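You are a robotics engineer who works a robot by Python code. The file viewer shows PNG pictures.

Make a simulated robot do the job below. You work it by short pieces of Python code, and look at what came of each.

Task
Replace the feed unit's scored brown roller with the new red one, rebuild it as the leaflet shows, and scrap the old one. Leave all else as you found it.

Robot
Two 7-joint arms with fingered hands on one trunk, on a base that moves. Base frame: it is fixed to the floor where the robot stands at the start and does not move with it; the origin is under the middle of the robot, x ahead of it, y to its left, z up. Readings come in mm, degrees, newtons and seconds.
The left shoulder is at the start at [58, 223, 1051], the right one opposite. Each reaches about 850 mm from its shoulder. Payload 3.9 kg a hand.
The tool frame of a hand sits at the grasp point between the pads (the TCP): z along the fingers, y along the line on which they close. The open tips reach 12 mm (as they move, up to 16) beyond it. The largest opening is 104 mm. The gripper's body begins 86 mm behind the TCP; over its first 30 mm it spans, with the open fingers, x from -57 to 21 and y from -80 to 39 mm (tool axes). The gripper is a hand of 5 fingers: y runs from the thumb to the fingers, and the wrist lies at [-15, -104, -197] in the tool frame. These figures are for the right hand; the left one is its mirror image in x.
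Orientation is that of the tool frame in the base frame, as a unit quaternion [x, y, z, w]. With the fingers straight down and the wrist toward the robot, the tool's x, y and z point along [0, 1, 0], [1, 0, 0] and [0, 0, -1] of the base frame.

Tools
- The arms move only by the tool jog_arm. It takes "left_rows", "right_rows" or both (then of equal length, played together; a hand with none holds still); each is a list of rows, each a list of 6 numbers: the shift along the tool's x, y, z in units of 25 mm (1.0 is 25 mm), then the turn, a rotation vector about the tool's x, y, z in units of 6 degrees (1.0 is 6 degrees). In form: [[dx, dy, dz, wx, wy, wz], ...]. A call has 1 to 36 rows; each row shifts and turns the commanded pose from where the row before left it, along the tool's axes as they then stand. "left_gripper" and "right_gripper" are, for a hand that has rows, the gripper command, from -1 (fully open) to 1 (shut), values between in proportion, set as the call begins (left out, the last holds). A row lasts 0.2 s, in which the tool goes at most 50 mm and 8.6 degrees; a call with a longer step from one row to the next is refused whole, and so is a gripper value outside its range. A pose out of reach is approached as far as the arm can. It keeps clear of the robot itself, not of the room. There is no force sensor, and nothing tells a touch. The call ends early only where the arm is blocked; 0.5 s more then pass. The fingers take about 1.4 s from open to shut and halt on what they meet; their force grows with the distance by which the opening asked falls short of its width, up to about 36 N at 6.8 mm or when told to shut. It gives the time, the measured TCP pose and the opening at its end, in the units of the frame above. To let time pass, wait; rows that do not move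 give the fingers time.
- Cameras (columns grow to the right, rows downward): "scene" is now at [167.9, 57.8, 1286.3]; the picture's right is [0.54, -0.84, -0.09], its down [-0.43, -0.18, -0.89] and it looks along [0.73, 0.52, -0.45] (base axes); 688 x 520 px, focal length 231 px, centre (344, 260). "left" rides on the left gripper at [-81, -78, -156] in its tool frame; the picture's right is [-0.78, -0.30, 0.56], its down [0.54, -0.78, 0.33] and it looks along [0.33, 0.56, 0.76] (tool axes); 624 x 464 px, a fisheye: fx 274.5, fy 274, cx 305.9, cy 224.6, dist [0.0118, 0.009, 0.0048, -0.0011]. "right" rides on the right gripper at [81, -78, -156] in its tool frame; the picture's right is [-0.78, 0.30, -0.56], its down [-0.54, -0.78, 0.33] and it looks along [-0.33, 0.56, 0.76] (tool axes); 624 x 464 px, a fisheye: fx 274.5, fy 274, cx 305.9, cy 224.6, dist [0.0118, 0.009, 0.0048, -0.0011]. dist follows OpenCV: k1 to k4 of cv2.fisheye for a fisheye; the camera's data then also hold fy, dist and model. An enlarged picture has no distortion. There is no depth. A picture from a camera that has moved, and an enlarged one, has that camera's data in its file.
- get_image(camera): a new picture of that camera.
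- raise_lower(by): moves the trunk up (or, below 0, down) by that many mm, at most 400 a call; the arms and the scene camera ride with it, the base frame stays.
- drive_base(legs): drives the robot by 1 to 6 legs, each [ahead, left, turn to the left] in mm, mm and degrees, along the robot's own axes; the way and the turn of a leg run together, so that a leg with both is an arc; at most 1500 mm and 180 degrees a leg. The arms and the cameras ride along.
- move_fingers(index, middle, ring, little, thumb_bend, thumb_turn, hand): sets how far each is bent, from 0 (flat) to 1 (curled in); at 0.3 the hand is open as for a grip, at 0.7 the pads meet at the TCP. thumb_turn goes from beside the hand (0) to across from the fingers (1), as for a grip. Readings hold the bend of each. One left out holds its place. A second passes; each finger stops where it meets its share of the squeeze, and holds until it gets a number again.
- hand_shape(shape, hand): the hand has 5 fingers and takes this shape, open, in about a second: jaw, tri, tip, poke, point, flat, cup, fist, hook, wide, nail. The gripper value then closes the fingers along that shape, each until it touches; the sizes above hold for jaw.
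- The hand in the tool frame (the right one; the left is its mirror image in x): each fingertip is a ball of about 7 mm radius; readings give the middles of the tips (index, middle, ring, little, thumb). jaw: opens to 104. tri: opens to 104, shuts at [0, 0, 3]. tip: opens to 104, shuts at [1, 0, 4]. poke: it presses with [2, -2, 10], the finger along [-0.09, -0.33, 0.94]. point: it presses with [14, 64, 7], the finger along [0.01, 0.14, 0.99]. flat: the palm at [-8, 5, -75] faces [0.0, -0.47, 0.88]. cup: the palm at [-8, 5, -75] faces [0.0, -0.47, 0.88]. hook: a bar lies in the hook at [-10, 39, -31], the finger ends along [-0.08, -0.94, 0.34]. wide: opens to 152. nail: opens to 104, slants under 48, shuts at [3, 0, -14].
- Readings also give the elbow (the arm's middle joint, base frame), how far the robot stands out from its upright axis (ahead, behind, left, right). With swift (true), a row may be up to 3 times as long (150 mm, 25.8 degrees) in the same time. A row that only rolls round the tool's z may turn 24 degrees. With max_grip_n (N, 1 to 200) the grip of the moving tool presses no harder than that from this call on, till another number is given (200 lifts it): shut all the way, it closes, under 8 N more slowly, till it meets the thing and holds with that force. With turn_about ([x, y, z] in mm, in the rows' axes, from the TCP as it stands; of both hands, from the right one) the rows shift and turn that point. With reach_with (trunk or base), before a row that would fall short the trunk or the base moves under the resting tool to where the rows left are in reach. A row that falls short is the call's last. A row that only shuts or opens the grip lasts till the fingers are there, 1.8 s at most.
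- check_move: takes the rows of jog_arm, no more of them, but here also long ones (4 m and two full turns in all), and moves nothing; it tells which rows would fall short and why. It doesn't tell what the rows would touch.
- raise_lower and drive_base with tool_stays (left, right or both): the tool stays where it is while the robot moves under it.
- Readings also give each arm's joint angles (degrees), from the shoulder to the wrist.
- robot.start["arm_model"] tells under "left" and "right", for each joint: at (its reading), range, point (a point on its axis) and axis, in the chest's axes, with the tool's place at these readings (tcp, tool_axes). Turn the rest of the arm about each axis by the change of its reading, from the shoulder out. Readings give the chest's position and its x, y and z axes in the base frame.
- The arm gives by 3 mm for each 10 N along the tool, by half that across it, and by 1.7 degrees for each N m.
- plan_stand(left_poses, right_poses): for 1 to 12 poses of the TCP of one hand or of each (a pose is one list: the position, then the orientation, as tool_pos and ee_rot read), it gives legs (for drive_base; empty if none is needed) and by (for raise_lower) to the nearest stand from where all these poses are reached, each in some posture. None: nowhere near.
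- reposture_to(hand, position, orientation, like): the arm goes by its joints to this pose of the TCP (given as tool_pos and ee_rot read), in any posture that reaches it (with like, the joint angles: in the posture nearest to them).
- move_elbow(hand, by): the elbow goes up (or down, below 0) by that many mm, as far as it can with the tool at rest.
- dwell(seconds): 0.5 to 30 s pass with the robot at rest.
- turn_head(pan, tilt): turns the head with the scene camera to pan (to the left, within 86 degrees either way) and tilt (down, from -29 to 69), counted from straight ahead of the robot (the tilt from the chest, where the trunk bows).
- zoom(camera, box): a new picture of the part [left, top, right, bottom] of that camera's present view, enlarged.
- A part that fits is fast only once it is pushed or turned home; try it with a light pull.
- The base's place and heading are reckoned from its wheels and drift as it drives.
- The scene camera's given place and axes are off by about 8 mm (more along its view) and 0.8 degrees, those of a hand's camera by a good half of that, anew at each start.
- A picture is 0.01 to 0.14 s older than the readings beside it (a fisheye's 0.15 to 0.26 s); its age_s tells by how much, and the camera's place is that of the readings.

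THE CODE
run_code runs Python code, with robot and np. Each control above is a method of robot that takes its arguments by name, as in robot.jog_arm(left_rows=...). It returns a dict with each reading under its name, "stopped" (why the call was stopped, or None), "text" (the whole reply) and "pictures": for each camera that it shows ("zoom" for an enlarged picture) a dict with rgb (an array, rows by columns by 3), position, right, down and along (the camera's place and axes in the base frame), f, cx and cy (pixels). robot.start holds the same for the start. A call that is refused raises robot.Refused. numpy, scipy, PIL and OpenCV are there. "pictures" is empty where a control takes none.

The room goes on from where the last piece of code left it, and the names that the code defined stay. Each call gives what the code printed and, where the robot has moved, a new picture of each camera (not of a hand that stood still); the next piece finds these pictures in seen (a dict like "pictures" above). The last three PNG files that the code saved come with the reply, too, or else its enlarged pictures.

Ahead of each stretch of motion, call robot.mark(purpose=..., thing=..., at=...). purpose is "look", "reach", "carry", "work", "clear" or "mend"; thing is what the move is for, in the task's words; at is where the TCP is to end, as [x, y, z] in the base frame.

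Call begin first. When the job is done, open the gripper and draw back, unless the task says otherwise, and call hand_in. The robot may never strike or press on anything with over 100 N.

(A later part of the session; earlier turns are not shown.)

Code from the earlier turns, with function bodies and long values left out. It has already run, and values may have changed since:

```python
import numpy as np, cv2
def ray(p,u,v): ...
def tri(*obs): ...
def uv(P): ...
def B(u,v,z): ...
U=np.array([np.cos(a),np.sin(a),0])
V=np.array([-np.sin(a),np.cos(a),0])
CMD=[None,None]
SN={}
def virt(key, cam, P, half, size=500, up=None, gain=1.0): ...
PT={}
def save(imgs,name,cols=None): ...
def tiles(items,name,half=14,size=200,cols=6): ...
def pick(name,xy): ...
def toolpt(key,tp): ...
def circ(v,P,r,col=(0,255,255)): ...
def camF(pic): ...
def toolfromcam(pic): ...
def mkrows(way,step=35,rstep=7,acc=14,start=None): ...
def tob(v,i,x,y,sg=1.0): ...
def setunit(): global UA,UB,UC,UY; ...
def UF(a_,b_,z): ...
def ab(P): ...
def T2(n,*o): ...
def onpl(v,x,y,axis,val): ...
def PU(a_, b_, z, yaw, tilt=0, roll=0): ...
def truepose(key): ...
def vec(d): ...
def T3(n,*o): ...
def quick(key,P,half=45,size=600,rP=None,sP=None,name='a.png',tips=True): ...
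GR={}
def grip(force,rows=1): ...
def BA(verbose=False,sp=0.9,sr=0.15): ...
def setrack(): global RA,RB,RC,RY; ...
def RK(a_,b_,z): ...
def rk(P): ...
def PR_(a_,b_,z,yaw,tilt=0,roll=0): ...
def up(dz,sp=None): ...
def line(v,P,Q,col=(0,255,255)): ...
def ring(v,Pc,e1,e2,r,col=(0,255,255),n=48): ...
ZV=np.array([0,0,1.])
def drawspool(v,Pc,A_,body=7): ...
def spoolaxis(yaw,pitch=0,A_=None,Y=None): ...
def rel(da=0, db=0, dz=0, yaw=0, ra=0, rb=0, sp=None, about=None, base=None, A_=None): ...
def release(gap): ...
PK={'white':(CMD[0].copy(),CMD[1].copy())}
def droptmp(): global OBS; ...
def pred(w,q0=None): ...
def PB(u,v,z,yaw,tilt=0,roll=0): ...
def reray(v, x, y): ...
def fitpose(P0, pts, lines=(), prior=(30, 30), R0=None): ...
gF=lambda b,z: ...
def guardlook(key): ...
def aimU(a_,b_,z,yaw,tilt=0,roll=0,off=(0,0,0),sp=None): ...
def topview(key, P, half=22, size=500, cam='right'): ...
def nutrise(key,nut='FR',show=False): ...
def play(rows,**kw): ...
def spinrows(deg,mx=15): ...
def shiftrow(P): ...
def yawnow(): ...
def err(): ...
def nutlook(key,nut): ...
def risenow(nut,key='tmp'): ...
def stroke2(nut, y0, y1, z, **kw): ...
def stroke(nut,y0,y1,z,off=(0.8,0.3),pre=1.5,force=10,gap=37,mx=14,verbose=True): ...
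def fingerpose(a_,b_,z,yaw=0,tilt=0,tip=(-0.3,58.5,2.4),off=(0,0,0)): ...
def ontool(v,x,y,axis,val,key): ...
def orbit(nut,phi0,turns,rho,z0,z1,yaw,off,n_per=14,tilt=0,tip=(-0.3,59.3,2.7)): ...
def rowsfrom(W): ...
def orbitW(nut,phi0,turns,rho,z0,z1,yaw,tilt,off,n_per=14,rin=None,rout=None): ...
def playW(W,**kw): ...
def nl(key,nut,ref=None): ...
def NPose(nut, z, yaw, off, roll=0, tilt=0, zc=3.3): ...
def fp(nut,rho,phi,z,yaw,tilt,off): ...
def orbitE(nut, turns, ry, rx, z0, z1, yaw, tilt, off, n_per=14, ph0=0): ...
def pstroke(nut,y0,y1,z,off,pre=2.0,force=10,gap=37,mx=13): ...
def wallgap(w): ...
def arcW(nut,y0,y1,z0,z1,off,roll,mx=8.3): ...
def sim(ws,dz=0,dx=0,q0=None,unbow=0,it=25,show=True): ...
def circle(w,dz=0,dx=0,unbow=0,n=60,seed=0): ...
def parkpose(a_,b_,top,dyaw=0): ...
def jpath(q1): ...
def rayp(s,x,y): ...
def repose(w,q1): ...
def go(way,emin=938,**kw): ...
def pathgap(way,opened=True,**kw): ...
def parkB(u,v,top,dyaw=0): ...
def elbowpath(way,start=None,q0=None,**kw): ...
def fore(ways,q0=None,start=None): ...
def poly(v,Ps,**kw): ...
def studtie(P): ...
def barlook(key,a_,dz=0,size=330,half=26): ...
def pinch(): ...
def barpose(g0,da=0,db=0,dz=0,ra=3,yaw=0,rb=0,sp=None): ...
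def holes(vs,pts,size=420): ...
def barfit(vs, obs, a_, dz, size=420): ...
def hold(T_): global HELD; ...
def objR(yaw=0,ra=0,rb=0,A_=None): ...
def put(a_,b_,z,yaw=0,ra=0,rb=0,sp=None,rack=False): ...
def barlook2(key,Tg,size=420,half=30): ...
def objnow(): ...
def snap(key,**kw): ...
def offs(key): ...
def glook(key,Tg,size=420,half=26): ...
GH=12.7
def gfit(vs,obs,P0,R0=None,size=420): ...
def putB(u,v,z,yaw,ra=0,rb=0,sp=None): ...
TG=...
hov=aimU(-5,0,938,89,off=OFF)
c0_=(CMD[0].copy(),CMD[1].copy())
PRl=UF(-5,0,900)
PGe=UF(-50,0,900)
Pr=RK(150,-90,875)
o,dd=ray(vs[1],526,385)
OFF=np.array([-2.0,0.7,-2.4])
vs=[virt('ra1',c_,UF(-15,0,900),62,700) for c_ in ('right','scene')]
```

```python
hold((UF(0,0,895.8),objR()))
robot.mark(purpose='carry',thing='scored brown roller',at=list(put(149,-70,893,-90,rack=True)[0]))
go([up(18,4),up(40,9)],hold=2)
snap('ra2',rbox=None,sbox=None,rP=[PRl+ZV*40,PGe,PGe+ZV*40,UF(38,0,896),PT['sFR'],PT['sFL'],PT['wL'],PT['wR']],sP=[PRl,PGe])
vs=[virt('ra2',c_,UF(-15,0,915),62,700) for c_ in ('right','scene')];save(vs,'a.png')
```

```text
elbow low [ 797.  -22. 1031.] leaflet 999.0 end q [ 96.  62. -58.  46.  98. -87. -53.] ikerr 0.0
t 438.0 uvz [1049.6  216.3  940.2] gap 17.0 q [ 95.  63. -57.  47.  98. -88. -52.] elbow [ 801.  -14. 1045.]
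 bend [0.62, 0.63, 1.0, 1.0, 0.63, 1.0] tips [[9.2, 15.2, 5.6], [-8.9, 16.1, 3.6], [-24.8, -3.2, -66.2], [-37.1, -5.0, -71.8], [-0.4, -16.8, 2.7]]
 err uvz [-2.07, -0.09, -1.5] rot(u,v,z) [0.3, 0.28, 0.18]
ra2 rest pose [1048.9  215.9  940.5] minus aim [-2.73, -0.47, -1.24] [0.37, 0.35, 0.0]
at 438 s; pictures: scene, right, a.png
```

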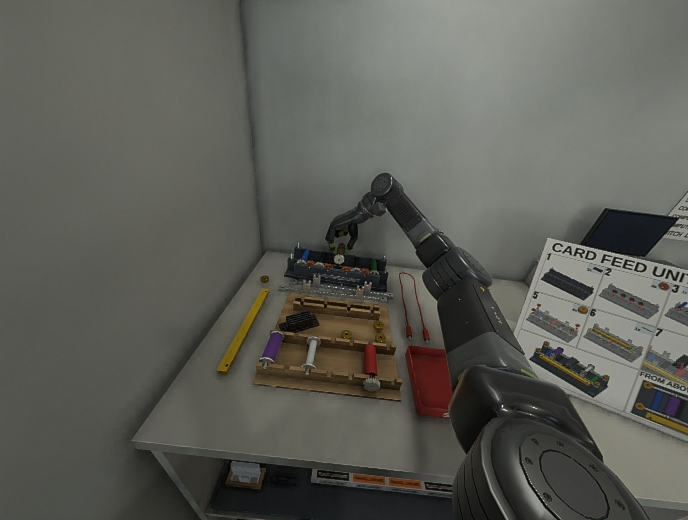

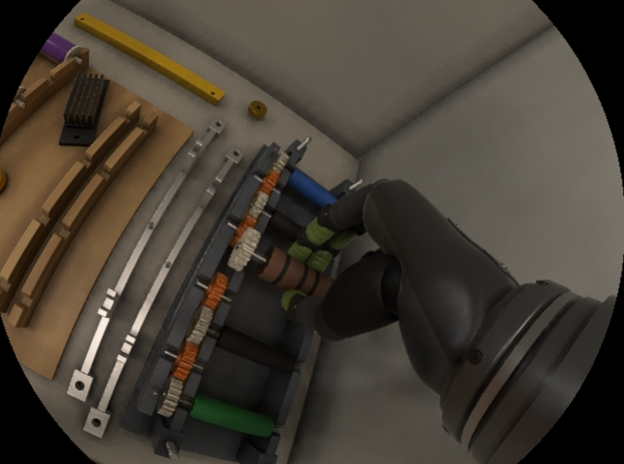

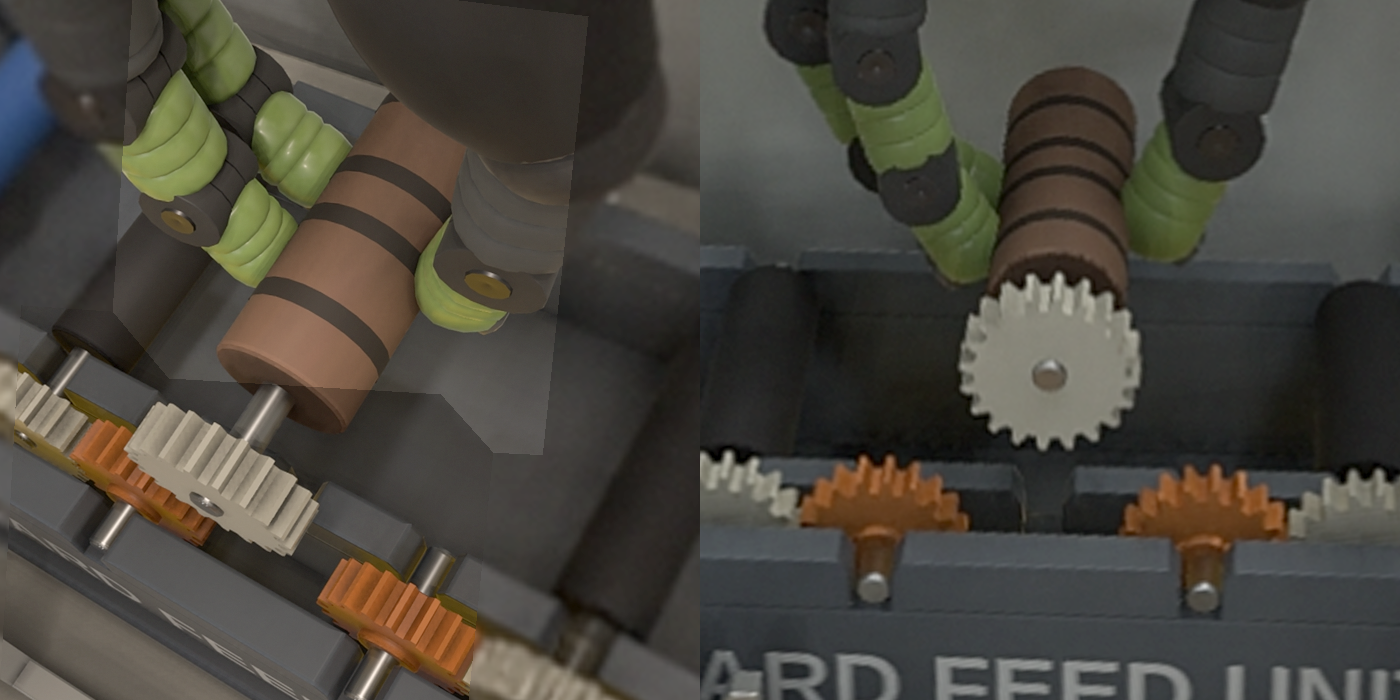

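```python
go([put(-40,-10,946,-15,0,1),put(160,-66,935,-80,0,2.5,rack=True),put(150,-70,915,-88.5,0,2.9,rack=True,sp=16),put(150.5,-70,899,-88.5,0,2.9,rack=True,sp=8)],rstep=8,hold=2)
def drawroller(v,Tg,col=(0,255,255)):
    o,Ro=Tg
    for a_,r_ in ((32,12),(-32,12),(-46.5,15.5),(-54.5,15.5),(-55.3,3),(44,3)):ring(v,o+Ro[:,0]*a_,Ro[:,1],Ro[:,2],r_,col)
Pc=RK(149,-62,892)
snap('ra3',rbox=None,sbox=None,rP=[Pc,RK(149,-20,892),RK(149,-100,892)],sP=[Pc])
vs=[virt('ra3',c_,Pc,62,700) for c_ in ('right','scene')]
for v in vs:
    drawroller(v,(RK(149,-70,899),objnow()[1]))
save(vs,'a.png')
```

```text
elbow low [ 790.  -54. 1040.] leaflet 126.0 end q [ 83.  96. -63. 131.  62. -90.  83.] ikerr 0.0
t 441.7 uvz [866.4 137.8 903.1] gap 17.0 q [ 79.  97. -59. 131.  63. -89.  83.] elbow [ 712. -184. 1065.]
 bend [0.62, 0.63, 1.0, 1.0, 0.63, 1.0] tips [[9.2, 15.2, 5.6], [-8.9, 16.1, 3.6], [-24.8, -3.2, -66.2], [-37.1, -5.0, -71.8], [-0.4, -16.8, 2.7]]
 err uvz [-0.04, -2.4, -1.94] rot(u,v,z) [0.34, 0.45, 0.36]
ra3 rest pose [865.1 139.1 902.9] minus aim [-1.36, -1.11, -2.16] [0.33, 0.48, 0.12]
at 442 s; pictures: scene, right, a.png
```

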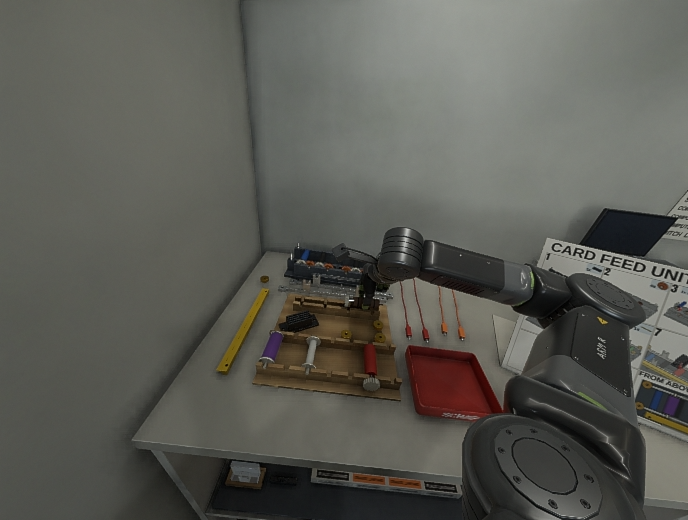

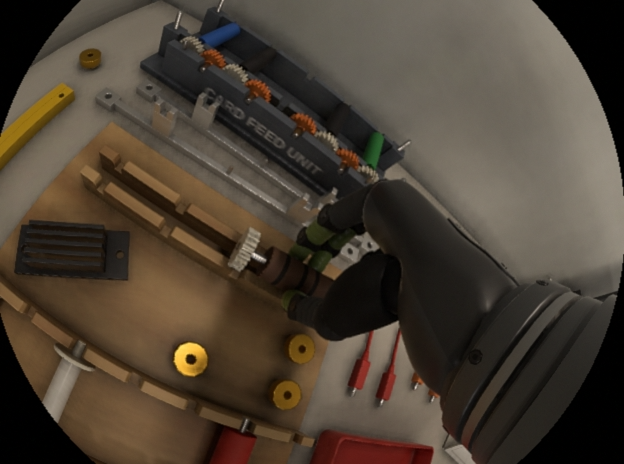

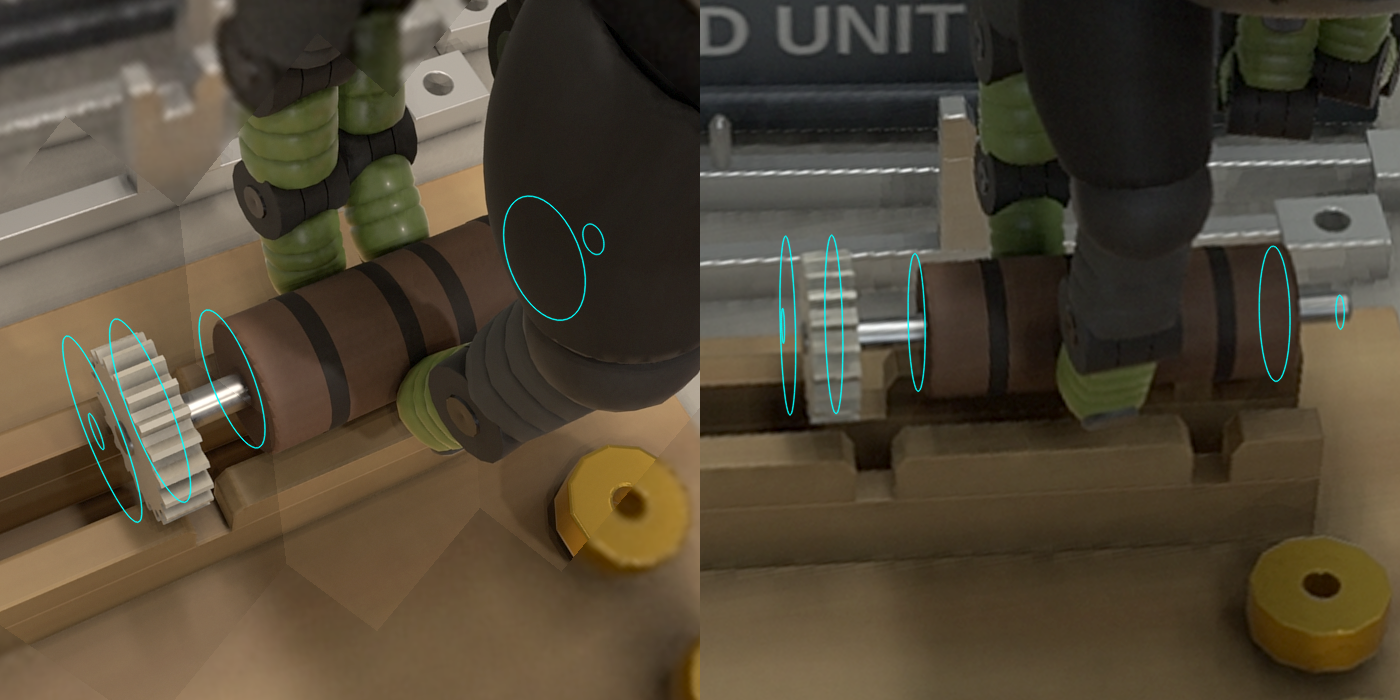

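```python
go([put(150.3,-65.5,896,-88.5,0,2.9,rack=True),put(150.3,-65,892.5,-88.5,0,2.9,rack=True)],step=4,quiet=True);print(err())
PK['brown']=(CMD[0].copy(),CMD[1].copy())
robot.mark(purpose='clear',thing='scored brown roller',at=list(up(50)[0]))
release(35)
snap('ra4',rbox=None,sbox=None,rP=[Pc,RK(149,-20,892),RK(149,-100,892)],sP=[Pc,RK(-20,-80,880)])
vs=[virt('ra4',c_,Pc,62,700) for c_ in ('right','scene')]
save(vs,'a.png')
hov=PR_(-3,-80,915,89);fore([[up(20,8),up(45),PR_(40,-80,940,60),hov],[PR_(-3,-80,879,89)]])
```

```text
[-2.8 -2.2 -0.3]
t 444.3 uvz [864.2 143.9 897.4] gap 34.1 q [ 78.  96. -59. 131.  62. -88.  84.] elbow [ 719. -179. 1064.]
 bend [0.57, 0.57, 0.95, 0.97, 0.57, 1.0] tips [[8.1, 24.2, 3.8], [-8.8, 23.9, 4.0], [-25.2, -7.2, -54.6], [-37.3, -7.5, -62.7], [0.1, -25.8, 3.3]]
ra4 rest pose [863.7 143.6 897.2] minus aim [-2.55, -1.63, -1.35] [0.32, 0.62, 0.12]
  low [ 725. -170. 1057.] end [ 616. -255. 1064.] [ 95. 117. -70. 139. 114. -63. -19.] err 0.0
  low [ 613. -256. 1065.] end [ 611. -257. 1067.] [ 92. 118. -78. 140. 109. -56. -21.] err 0.0
at 444 s; pictures: scene, right, a.png
```

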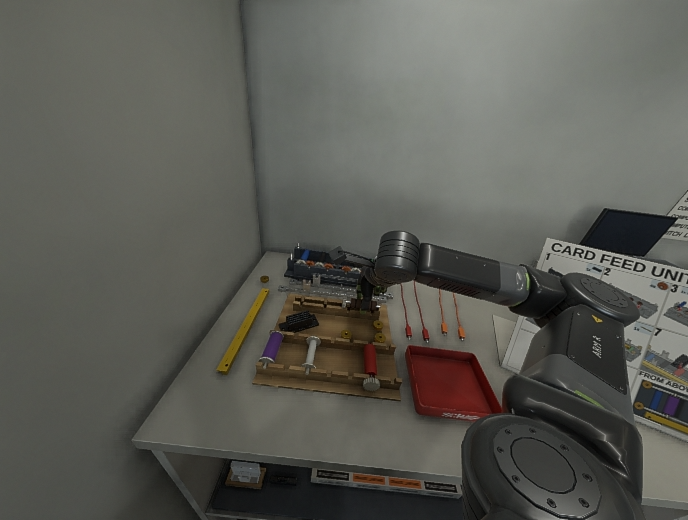

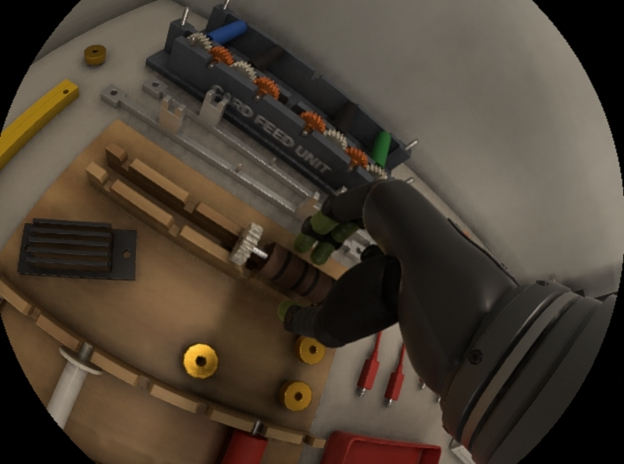

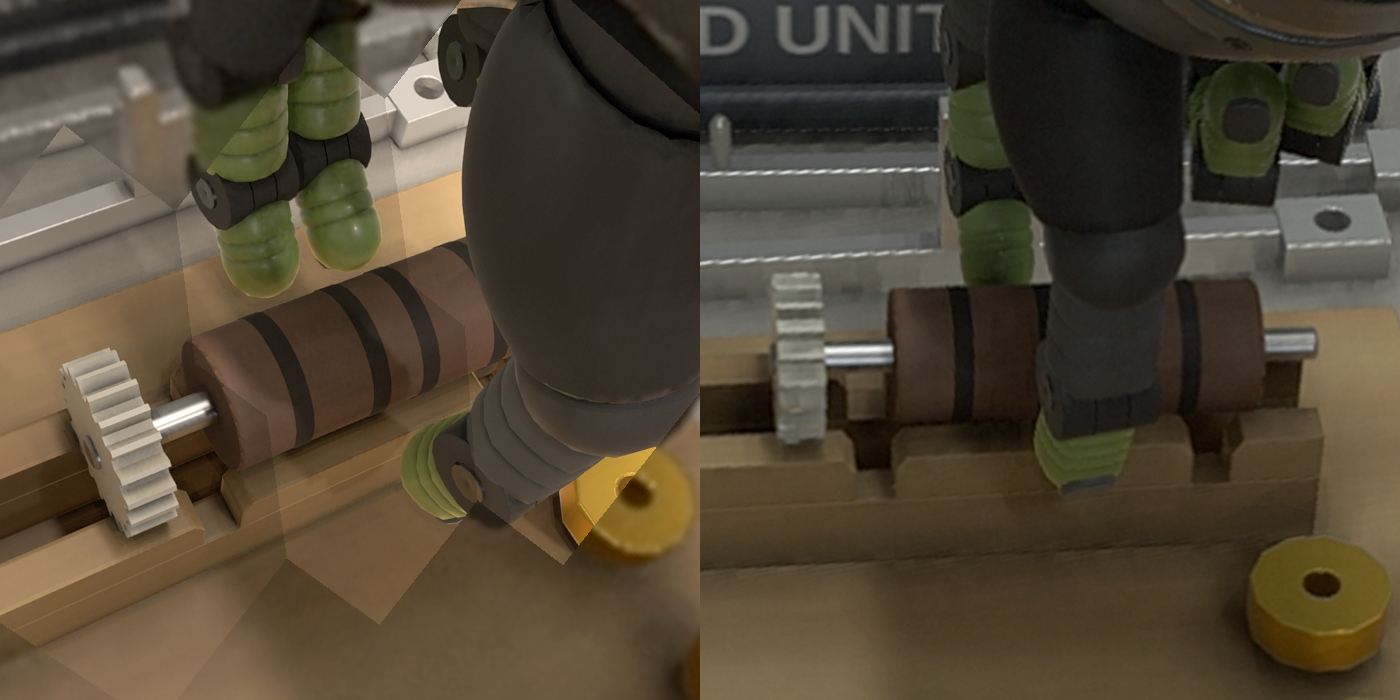

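```python
OFF=np.array([-2.0,-1.0,-1.3])
hov=PR_(-4+2,-80+1,912,89)
robot.mark(purpose='reach',thing='new red roller',at=list(PR_(-4,-80,879,89)[0]))
go([up(20,8),up(42),PR_(45,-78,938,62),hov+(16,)],hold=2,rstep=8)
Pc=RK(-10,-80,878)
nn=[n for n in PT if n[:2] in('nf','nb') or n.startswith('rail') or n in('rFL','rFR','rBL','rBR')];print({n:rk(PT[n]).tolist() for n in nn})
snap('rb0',rbox=None,sbox=None,rP=[Pc,RK(-50,-80,878),RK(38,-80,878),PT['rFR'],PT['rBR'],PT['rFL']],sP=[Pc])
vs=[virt('rb0',c_,Pc,62,700) for c_ in ('right','scene')]
def drawroller(v,Tg,col=(0,255,255)):
    o,Ro=Tg
    for a_,r_ in ((32,12),(-32,12),(-44,15.3),(-52,15.3),(-53,3),(44,3)):ring(v,o+Ro[:,0]*a_,Ro[:,1],Ro[:,2],r_,col)
RA=RK(1,0,0)-RK(0,0,0)
for v in vs:
    drawroller(v,(RK(0,-80,875),objR(A_=RA)))
    for k in (0,1,4):circ(v,toolpt('rb0',SN['rb0']['tips'][k]),7.3,(255,0,255))
save(vs,'a.png')
for k in (0,1,4):print(rk(toolpt('rb0',SN['rb0']['tips'][k])))
```

```text
elbow low [ 725. -170. 1057.] leaflet 145.0 end q [ 94. 117. -70. 139. 114. -62. -19.] ikerr 0.0
t 449.0 uvz [714.6 127.2 911.2] gap 34.2 q [ 97. 118. -74. 139. 113. -63. -20.] elbow [ 612. -250. 1059.]
 bend [0.57, 0.57, 0.95, 0.96, 0.57, 1.0] tips [[8.1, 24.2, 3.8], [-8.8, 23.9, 4.0], [-25.2, -7.2, -54.6], [-36.7, -7.4, -61.8], [0.1, -25.8, 3.3]]
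 err uvz [-0.04, -1.88, -0.8] rot(u,v,z) [0.36, 0.04, 0.12]
{'rFL': [-59.58643221919631, 137.0195928450867, 855.7516149159492], 'rFR': [-59.616272873271164, -137.0540269706743, 855.7040928545697], 'rBR': [198.74836515236282, -137.72449694124344, 855.6972825319137], 'rBL': [199.07360646963824, 137.16412457288683, 855.7367297947837], 'railFL': [-35.57278573516482, 135.98724126681213, 882.430571480239], 'railBL': [42.22256927791391, 135.0656909459268, 882.5], 'railFR': [-35.80278656011689, -136.0385820752558, 882.3950919978541], 'railBR': [43.1224846866648, -136.93282035929536, 882.5], 'nf-3': [-36.230017493644624, -121.1952729733776, 873.3], 'nb-3': [39.96956545289194, -120.94316431842606, 873.3], 'nf-1': [-38.791435481500486, -39.99504297450167, 873.2869322930452], 'nb-1': [37.864000930221074, -39.867000986129696, 873.326149475008], 'nf0': [-38.71468521668113, 0.42079100903772143, 873.2934631428413], 'nb0': [37.836109357728, 0.1905375237316869, 873.3459223283364], 'nf1': [-36.759379498792164, 38.80385132381193, 873.3], 'nb1': [39.44020344774439, 39.055959978763404, 873.3], 'nf3': [-38.56910243387532, 121.57590298669567, 872.7], 'nb3': [38.23086979072327, 121.51058606023108, 872.7], 'nf2': [-38.942533716505466, 80.73948854933731, 873.2924947034837], 'nb2': [37.8508483036568, 80.56578857717358, 873.3065339365709]}
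rb0 rest pose [712.5 126.7 911.8] minus aim [-2.12, -2.38, -0.17] [0.36, -0.03, -0.11]
[-11.7 -57.  908.2]
[  5.2 -57.6 908. ]
[  -4.7 -107.2  908.4]
at 449 s; pictures: scene, right, a.png
```

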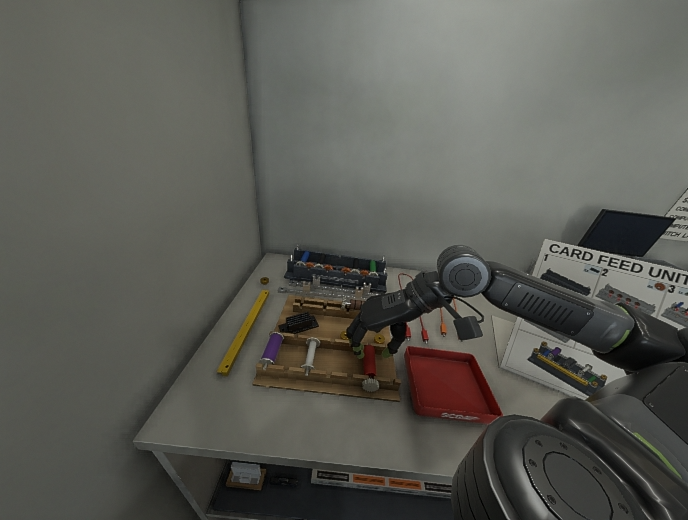

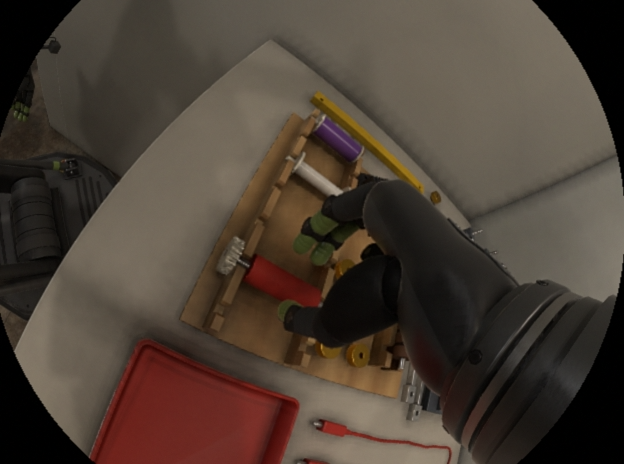

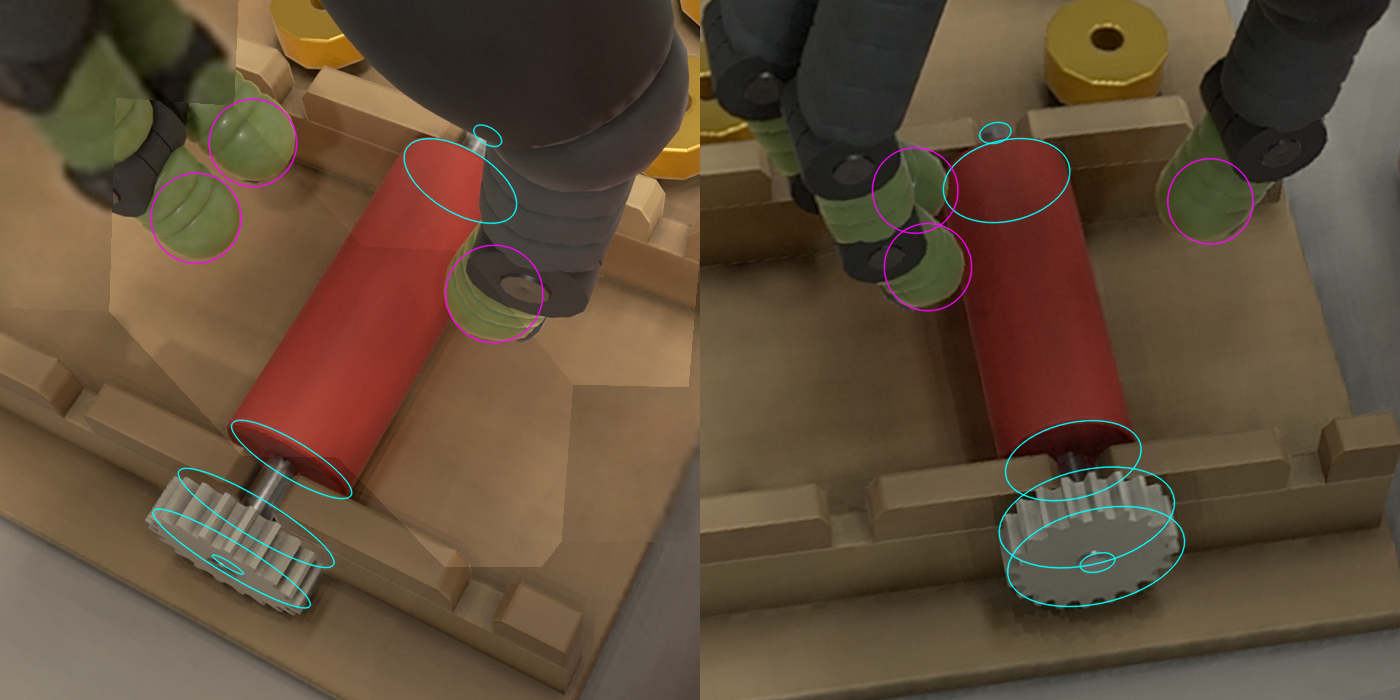

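```python
go([PR_(-2,-76.8,898,89)+(10,),PR_(-2,-76.8,878.6,89)+(8,)])
grip(12);print(err());GR['red']=(CMD[0].copy(),CMD[1].copy())
hold((RK(0,-79.4,875),objR(A_=RA)))
robot.mark(purpose='carry',thing='new red roller',at=list(put(0,0,895.8)[0]))
go([up(14,5),up(50,16),put(60,-70,952,0,rack=True),put(-60,-10,952,1),put(0,0,935,1.5,sp=20),put(0,0,920,1.5,sp=10)],hold=2,step=40)
def rlook(key,z,col=True):
    snap(key,rbox=None,sbox=None,rP=[UF(0,0,z),UF(-48,0,z),UF(38,0,900),PT['sFR'],PT['sFL'],PT['sBL'],PT['wL'],PT['wR']],sP=[UF(0,0,z),UF(-48,0,900)])
    vs=[virt(key,c_,UF(-15,0,z-4),62,700) for c_ in ('right','scene')]
    for v in vs:drawroller(v,(UF(0,0,z),objR()))
    save(vs,'a.png');return vs
vs=rlook('rb1',920)
tiles([(n,'rb1','right') for n in ('wL','wR','sFR','sFL','sBL')],'b.png',cols=7,size=200,half=10)
```

```text
elbow low [ 619. -255. 1062.] leaflet 201.0 end q [ 95. 117. -80. 140. 107. -57. -20.] ikerr 0.0
t 450.5 uvz [714.2 129.3 876.5] gap 34.2 q [ 96. 118. -80. 140. 109. -57. -21.] elbow [ 612. -253. 1059.]
 bend [0.57, 0.57, 0.95, 0.96, 0.57, 1.0] tips [[8.1, 24.2, 3.8], [-8.8, 23.9, 4.0], [-25.2, -7.2, -54.6], [-36.7, -7.4, -61.8], [0.1, -25.8, 3.3]]
 err uvz [-0.51, -2.06, -2.1] rot(u,v,z) [0.5, 0.13, 0.0]
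t 452.1 uvz [714.1 129.3 876.5] gap 18.2 q [ 96. 118. -80. 140. 108. -57. -21.] elbow [ 612. -252. 1059.]
 bend [0.63, 0.63, 0.99, 1.0, 0.63, 1.0] tips [[8.6, 15.8, 4.2], [-8.2, 15.9, 3.9], [-23.8, -7.1, -60.5], [-36.2, -8.2, -67.0], [-0.4, -16.5, 3.1]]
[-0.5 -2.  -2.1]
elbow low [ 775.  -90. 1050.] leaflet 132.0 end q [ 98.  62. -67.  44. 104. -84. -56.] ikerr 0.0
t 456.4 uvz [1051.8  219.   921.3] gap 18.7 q [ 96.  63. -65.  46. 104. -84. -56.] elbow [ 798.  -15. 1048.]
 bend [0.64, 0.63, 1.0, 1.0, 0.63, 1.0] tips [[8.6, 15.8, 4.2], [-9.3, 15.2, 3.7], [-24.8, -3.9, -65.4], [-36.7, -4.3, -71.1], [1.1, -17.4, 2.7]]
 err uvz [-0.98, -0.62, -2.3] rot(u,v,z) [0.41, 0.26, 0.32]
rb1 rest pose [1051.1  219.4  921.4] minus aim [-1.66, -0.22, -2.22] [0.42, 0.32, 0.05]
at 456 s; pictures: scene, right, a.png, b.png
```

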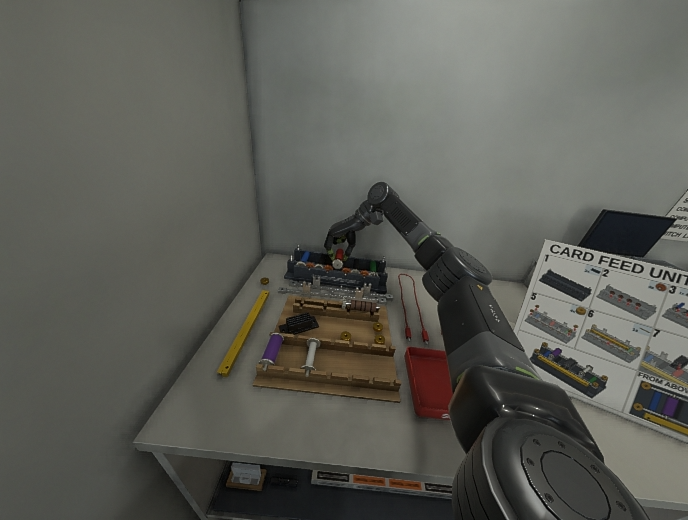

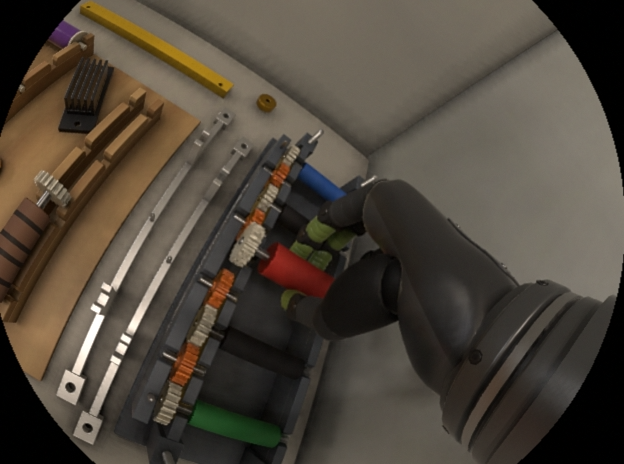

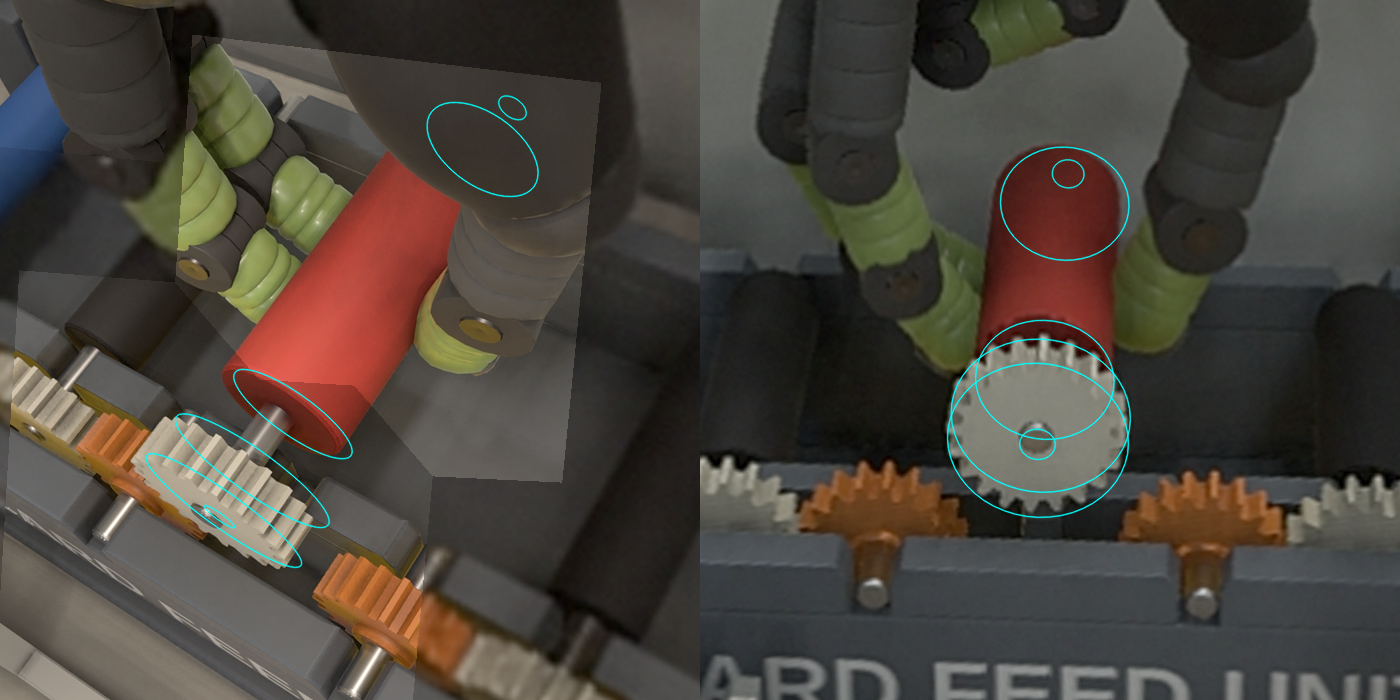

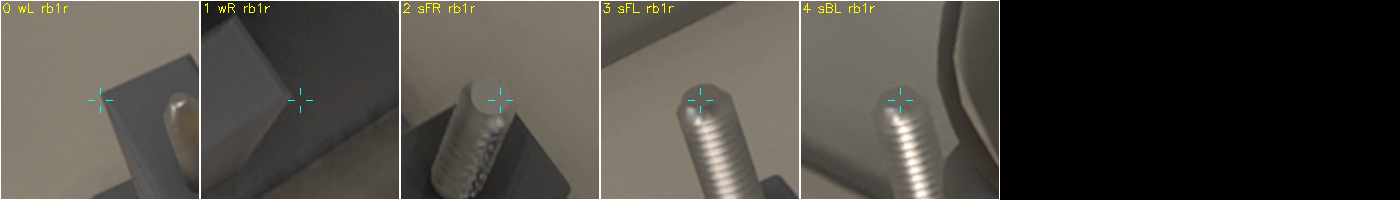

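```python
pick('b.png',[(99,95),(291,96),(491,95),(700,97),(900,99)]);BA();d,_=offs('rb1')
v1=[virt('ra0',c_,UF(-15,0,896),50,600) for c_ in ('right','scene')]
for v in v1:drawroller(v,(UF(0,0,895.8),objR()))
v2=[virt('rb1',c_,UF(-15,0,920),50,600) for c_ in ('right','scene')]
for v in v2:drawroller(v,(UF(0,0.9,920.5),objR(1.2)))
save(v1+v2,'a.png',2)
```

```text
cost 98.4 right [2.02, 2.4, -3.57, 0.35, -0.27, 0.03] scene [-3.19, -0.91, -6.71, 0.05, -0.42, 0.73] worst [('wL', 'm1', 'r', 0.91), ('wL', 'p2', 's', 0.54), ('rBR', 'p2', 'r', 0.53)]
unit centre [1054.7  217.     0. ] yaw -2.72
rb1 true [ -4.2   1.6 921.4] true-aim [-2.13, -0.85, -2.21] rot [0.42, 0.26, -0.05]
at 456 s; pictures: a.png
```

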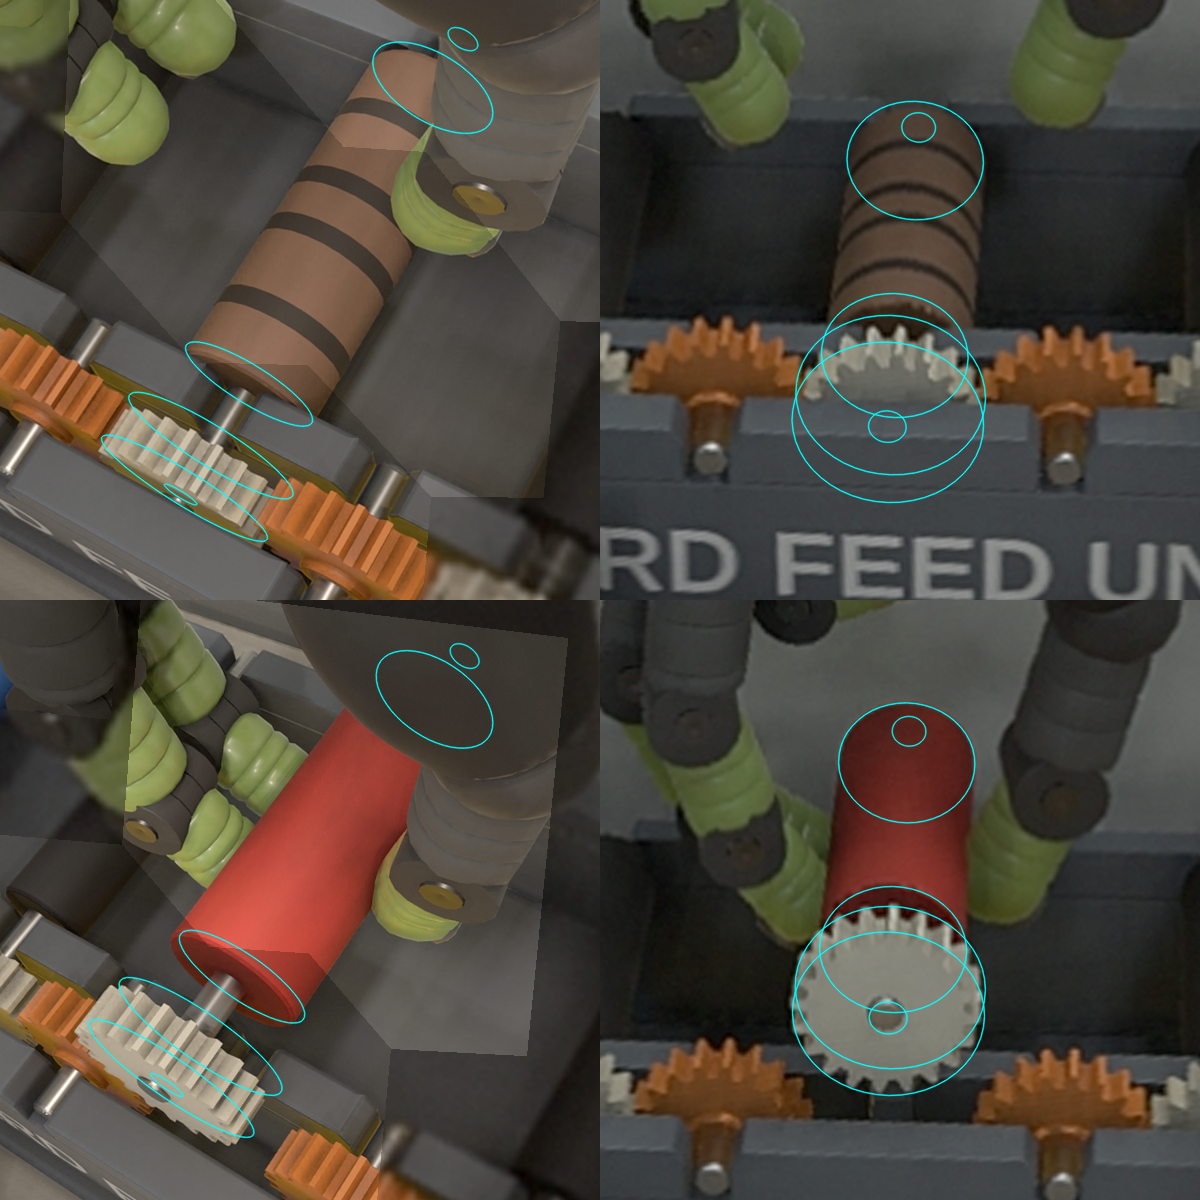

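```python
hold((UF(-1.0,1.1,920.7),objR(1.3)))
go([put(0.2,0,911,0,sp=5),put(0.2,0,894.2,0,sp=3.5)],step=5,hold=2);print(err())
vs=rlook('rb2',894)
```

```text
elbow low [ 797.  -21. 1039.] leaflet 999.0 end q [ 93.  63. -65.  47. 105. -80. -55.] ikerr 0.0
t 458.3 uvz [1051.6  219.1  895.5] gap 18.5 q [ 92.  64. -64.  48. 106. -80. -56.] elbow [ 797.  -24. 1039.]
 bend [0.64, 0.63, 1.0, 1.0, 0.63, 1.0] tips [[9.1, 15.5, 2.2], [-9.3, 15.2, 3.7], [-24.8, -3.9, -65.4], [-36.7, -4.3, -71.1], [1.1, -17.4, 2.7]]
 err uvz [-2.34, 0.59, -1.6] rot(u,v,z) [0.66, 0.32, 0.23]
[-2.4  0.5 -1.6]
rb2 rest pose [1051.7  217.8  895.5] minus aim [-2.21, -0.71, -1.59] [0.57, 0.35, 0.09]
at 458 s; pictures: scene, right, a.png
```

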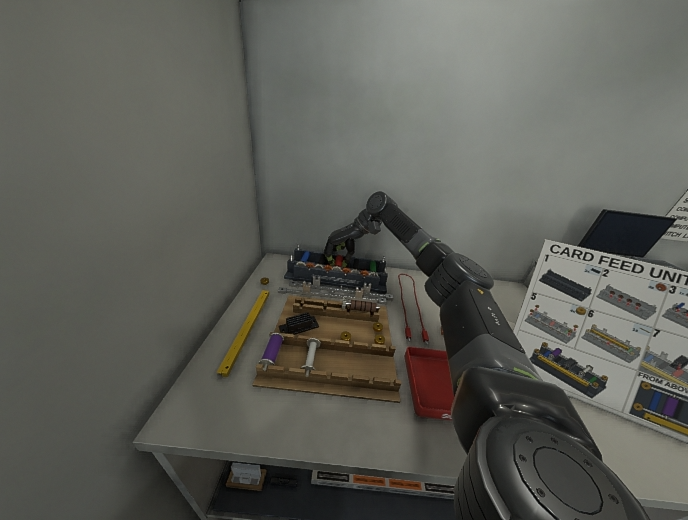

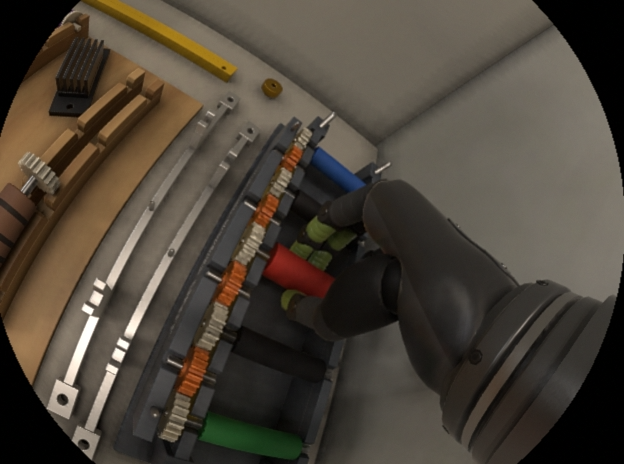

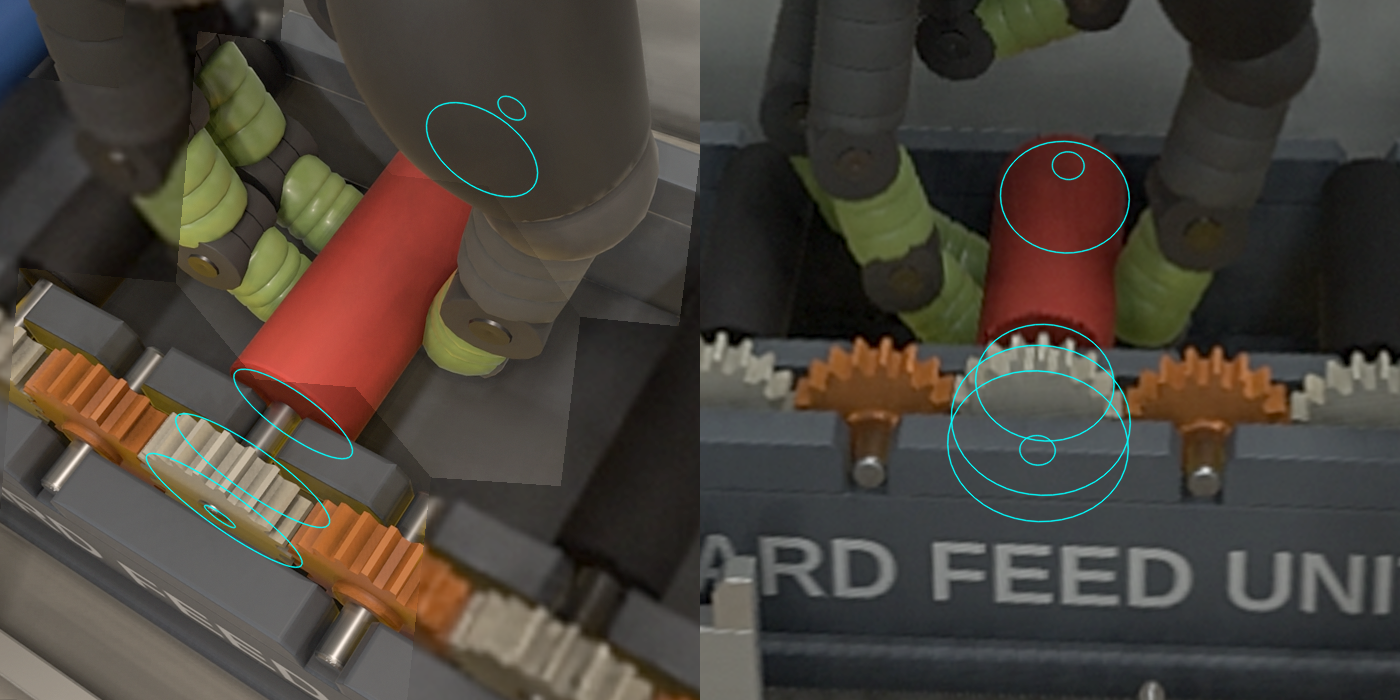

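```python
robot.mark(purpose='clear',thing='new red roller',at=list(up(50)[0]))
release(35)
snap('rb3',rbox=None,sbox=None,rP=[UF(0,0,895),UF(-48,0,900),UF(-48,30,900),UF(-48,-30,900),UF(-48,-60,900)],sP=[UF(0,0,895),UF(-48,0,900)])
save([virt(k,'scene',UF(-40,0,900),75,(1300,400),gain=1.2) for k in ('ra0','rb3')],'a.png',1)
save([virt(k,'right',UF(-45,-12,900),45,(650,600),gain=1.1) for k in ('ra1','rb3')],'b.png',2)
```

```text
t 460.1 uvz [1051.4  219.2  895.8] gap 33.7 q [ 92.  64. -64.  48. 106. -80. -56.] elbow [ 797.  -24. 1039.]
 bend [0.57, 0.57, 0.96, 0.97, 0.57, 1.0] tips [[9.4, 23.6, 3.5], [-7.7, 24.5, 3.2], [-25.2, -7.0, -55.6], [-36.3, -9.7, -63.1], [0.3, -26.4, 2.9]]
rb3 rest pose [1051.6  217.9  895.8] minus aim [-2.36, -0.54, -1.3] [0.56, 0.35, 0.1]
at 460 s; pictures: scene, right, a.png, b.png
```

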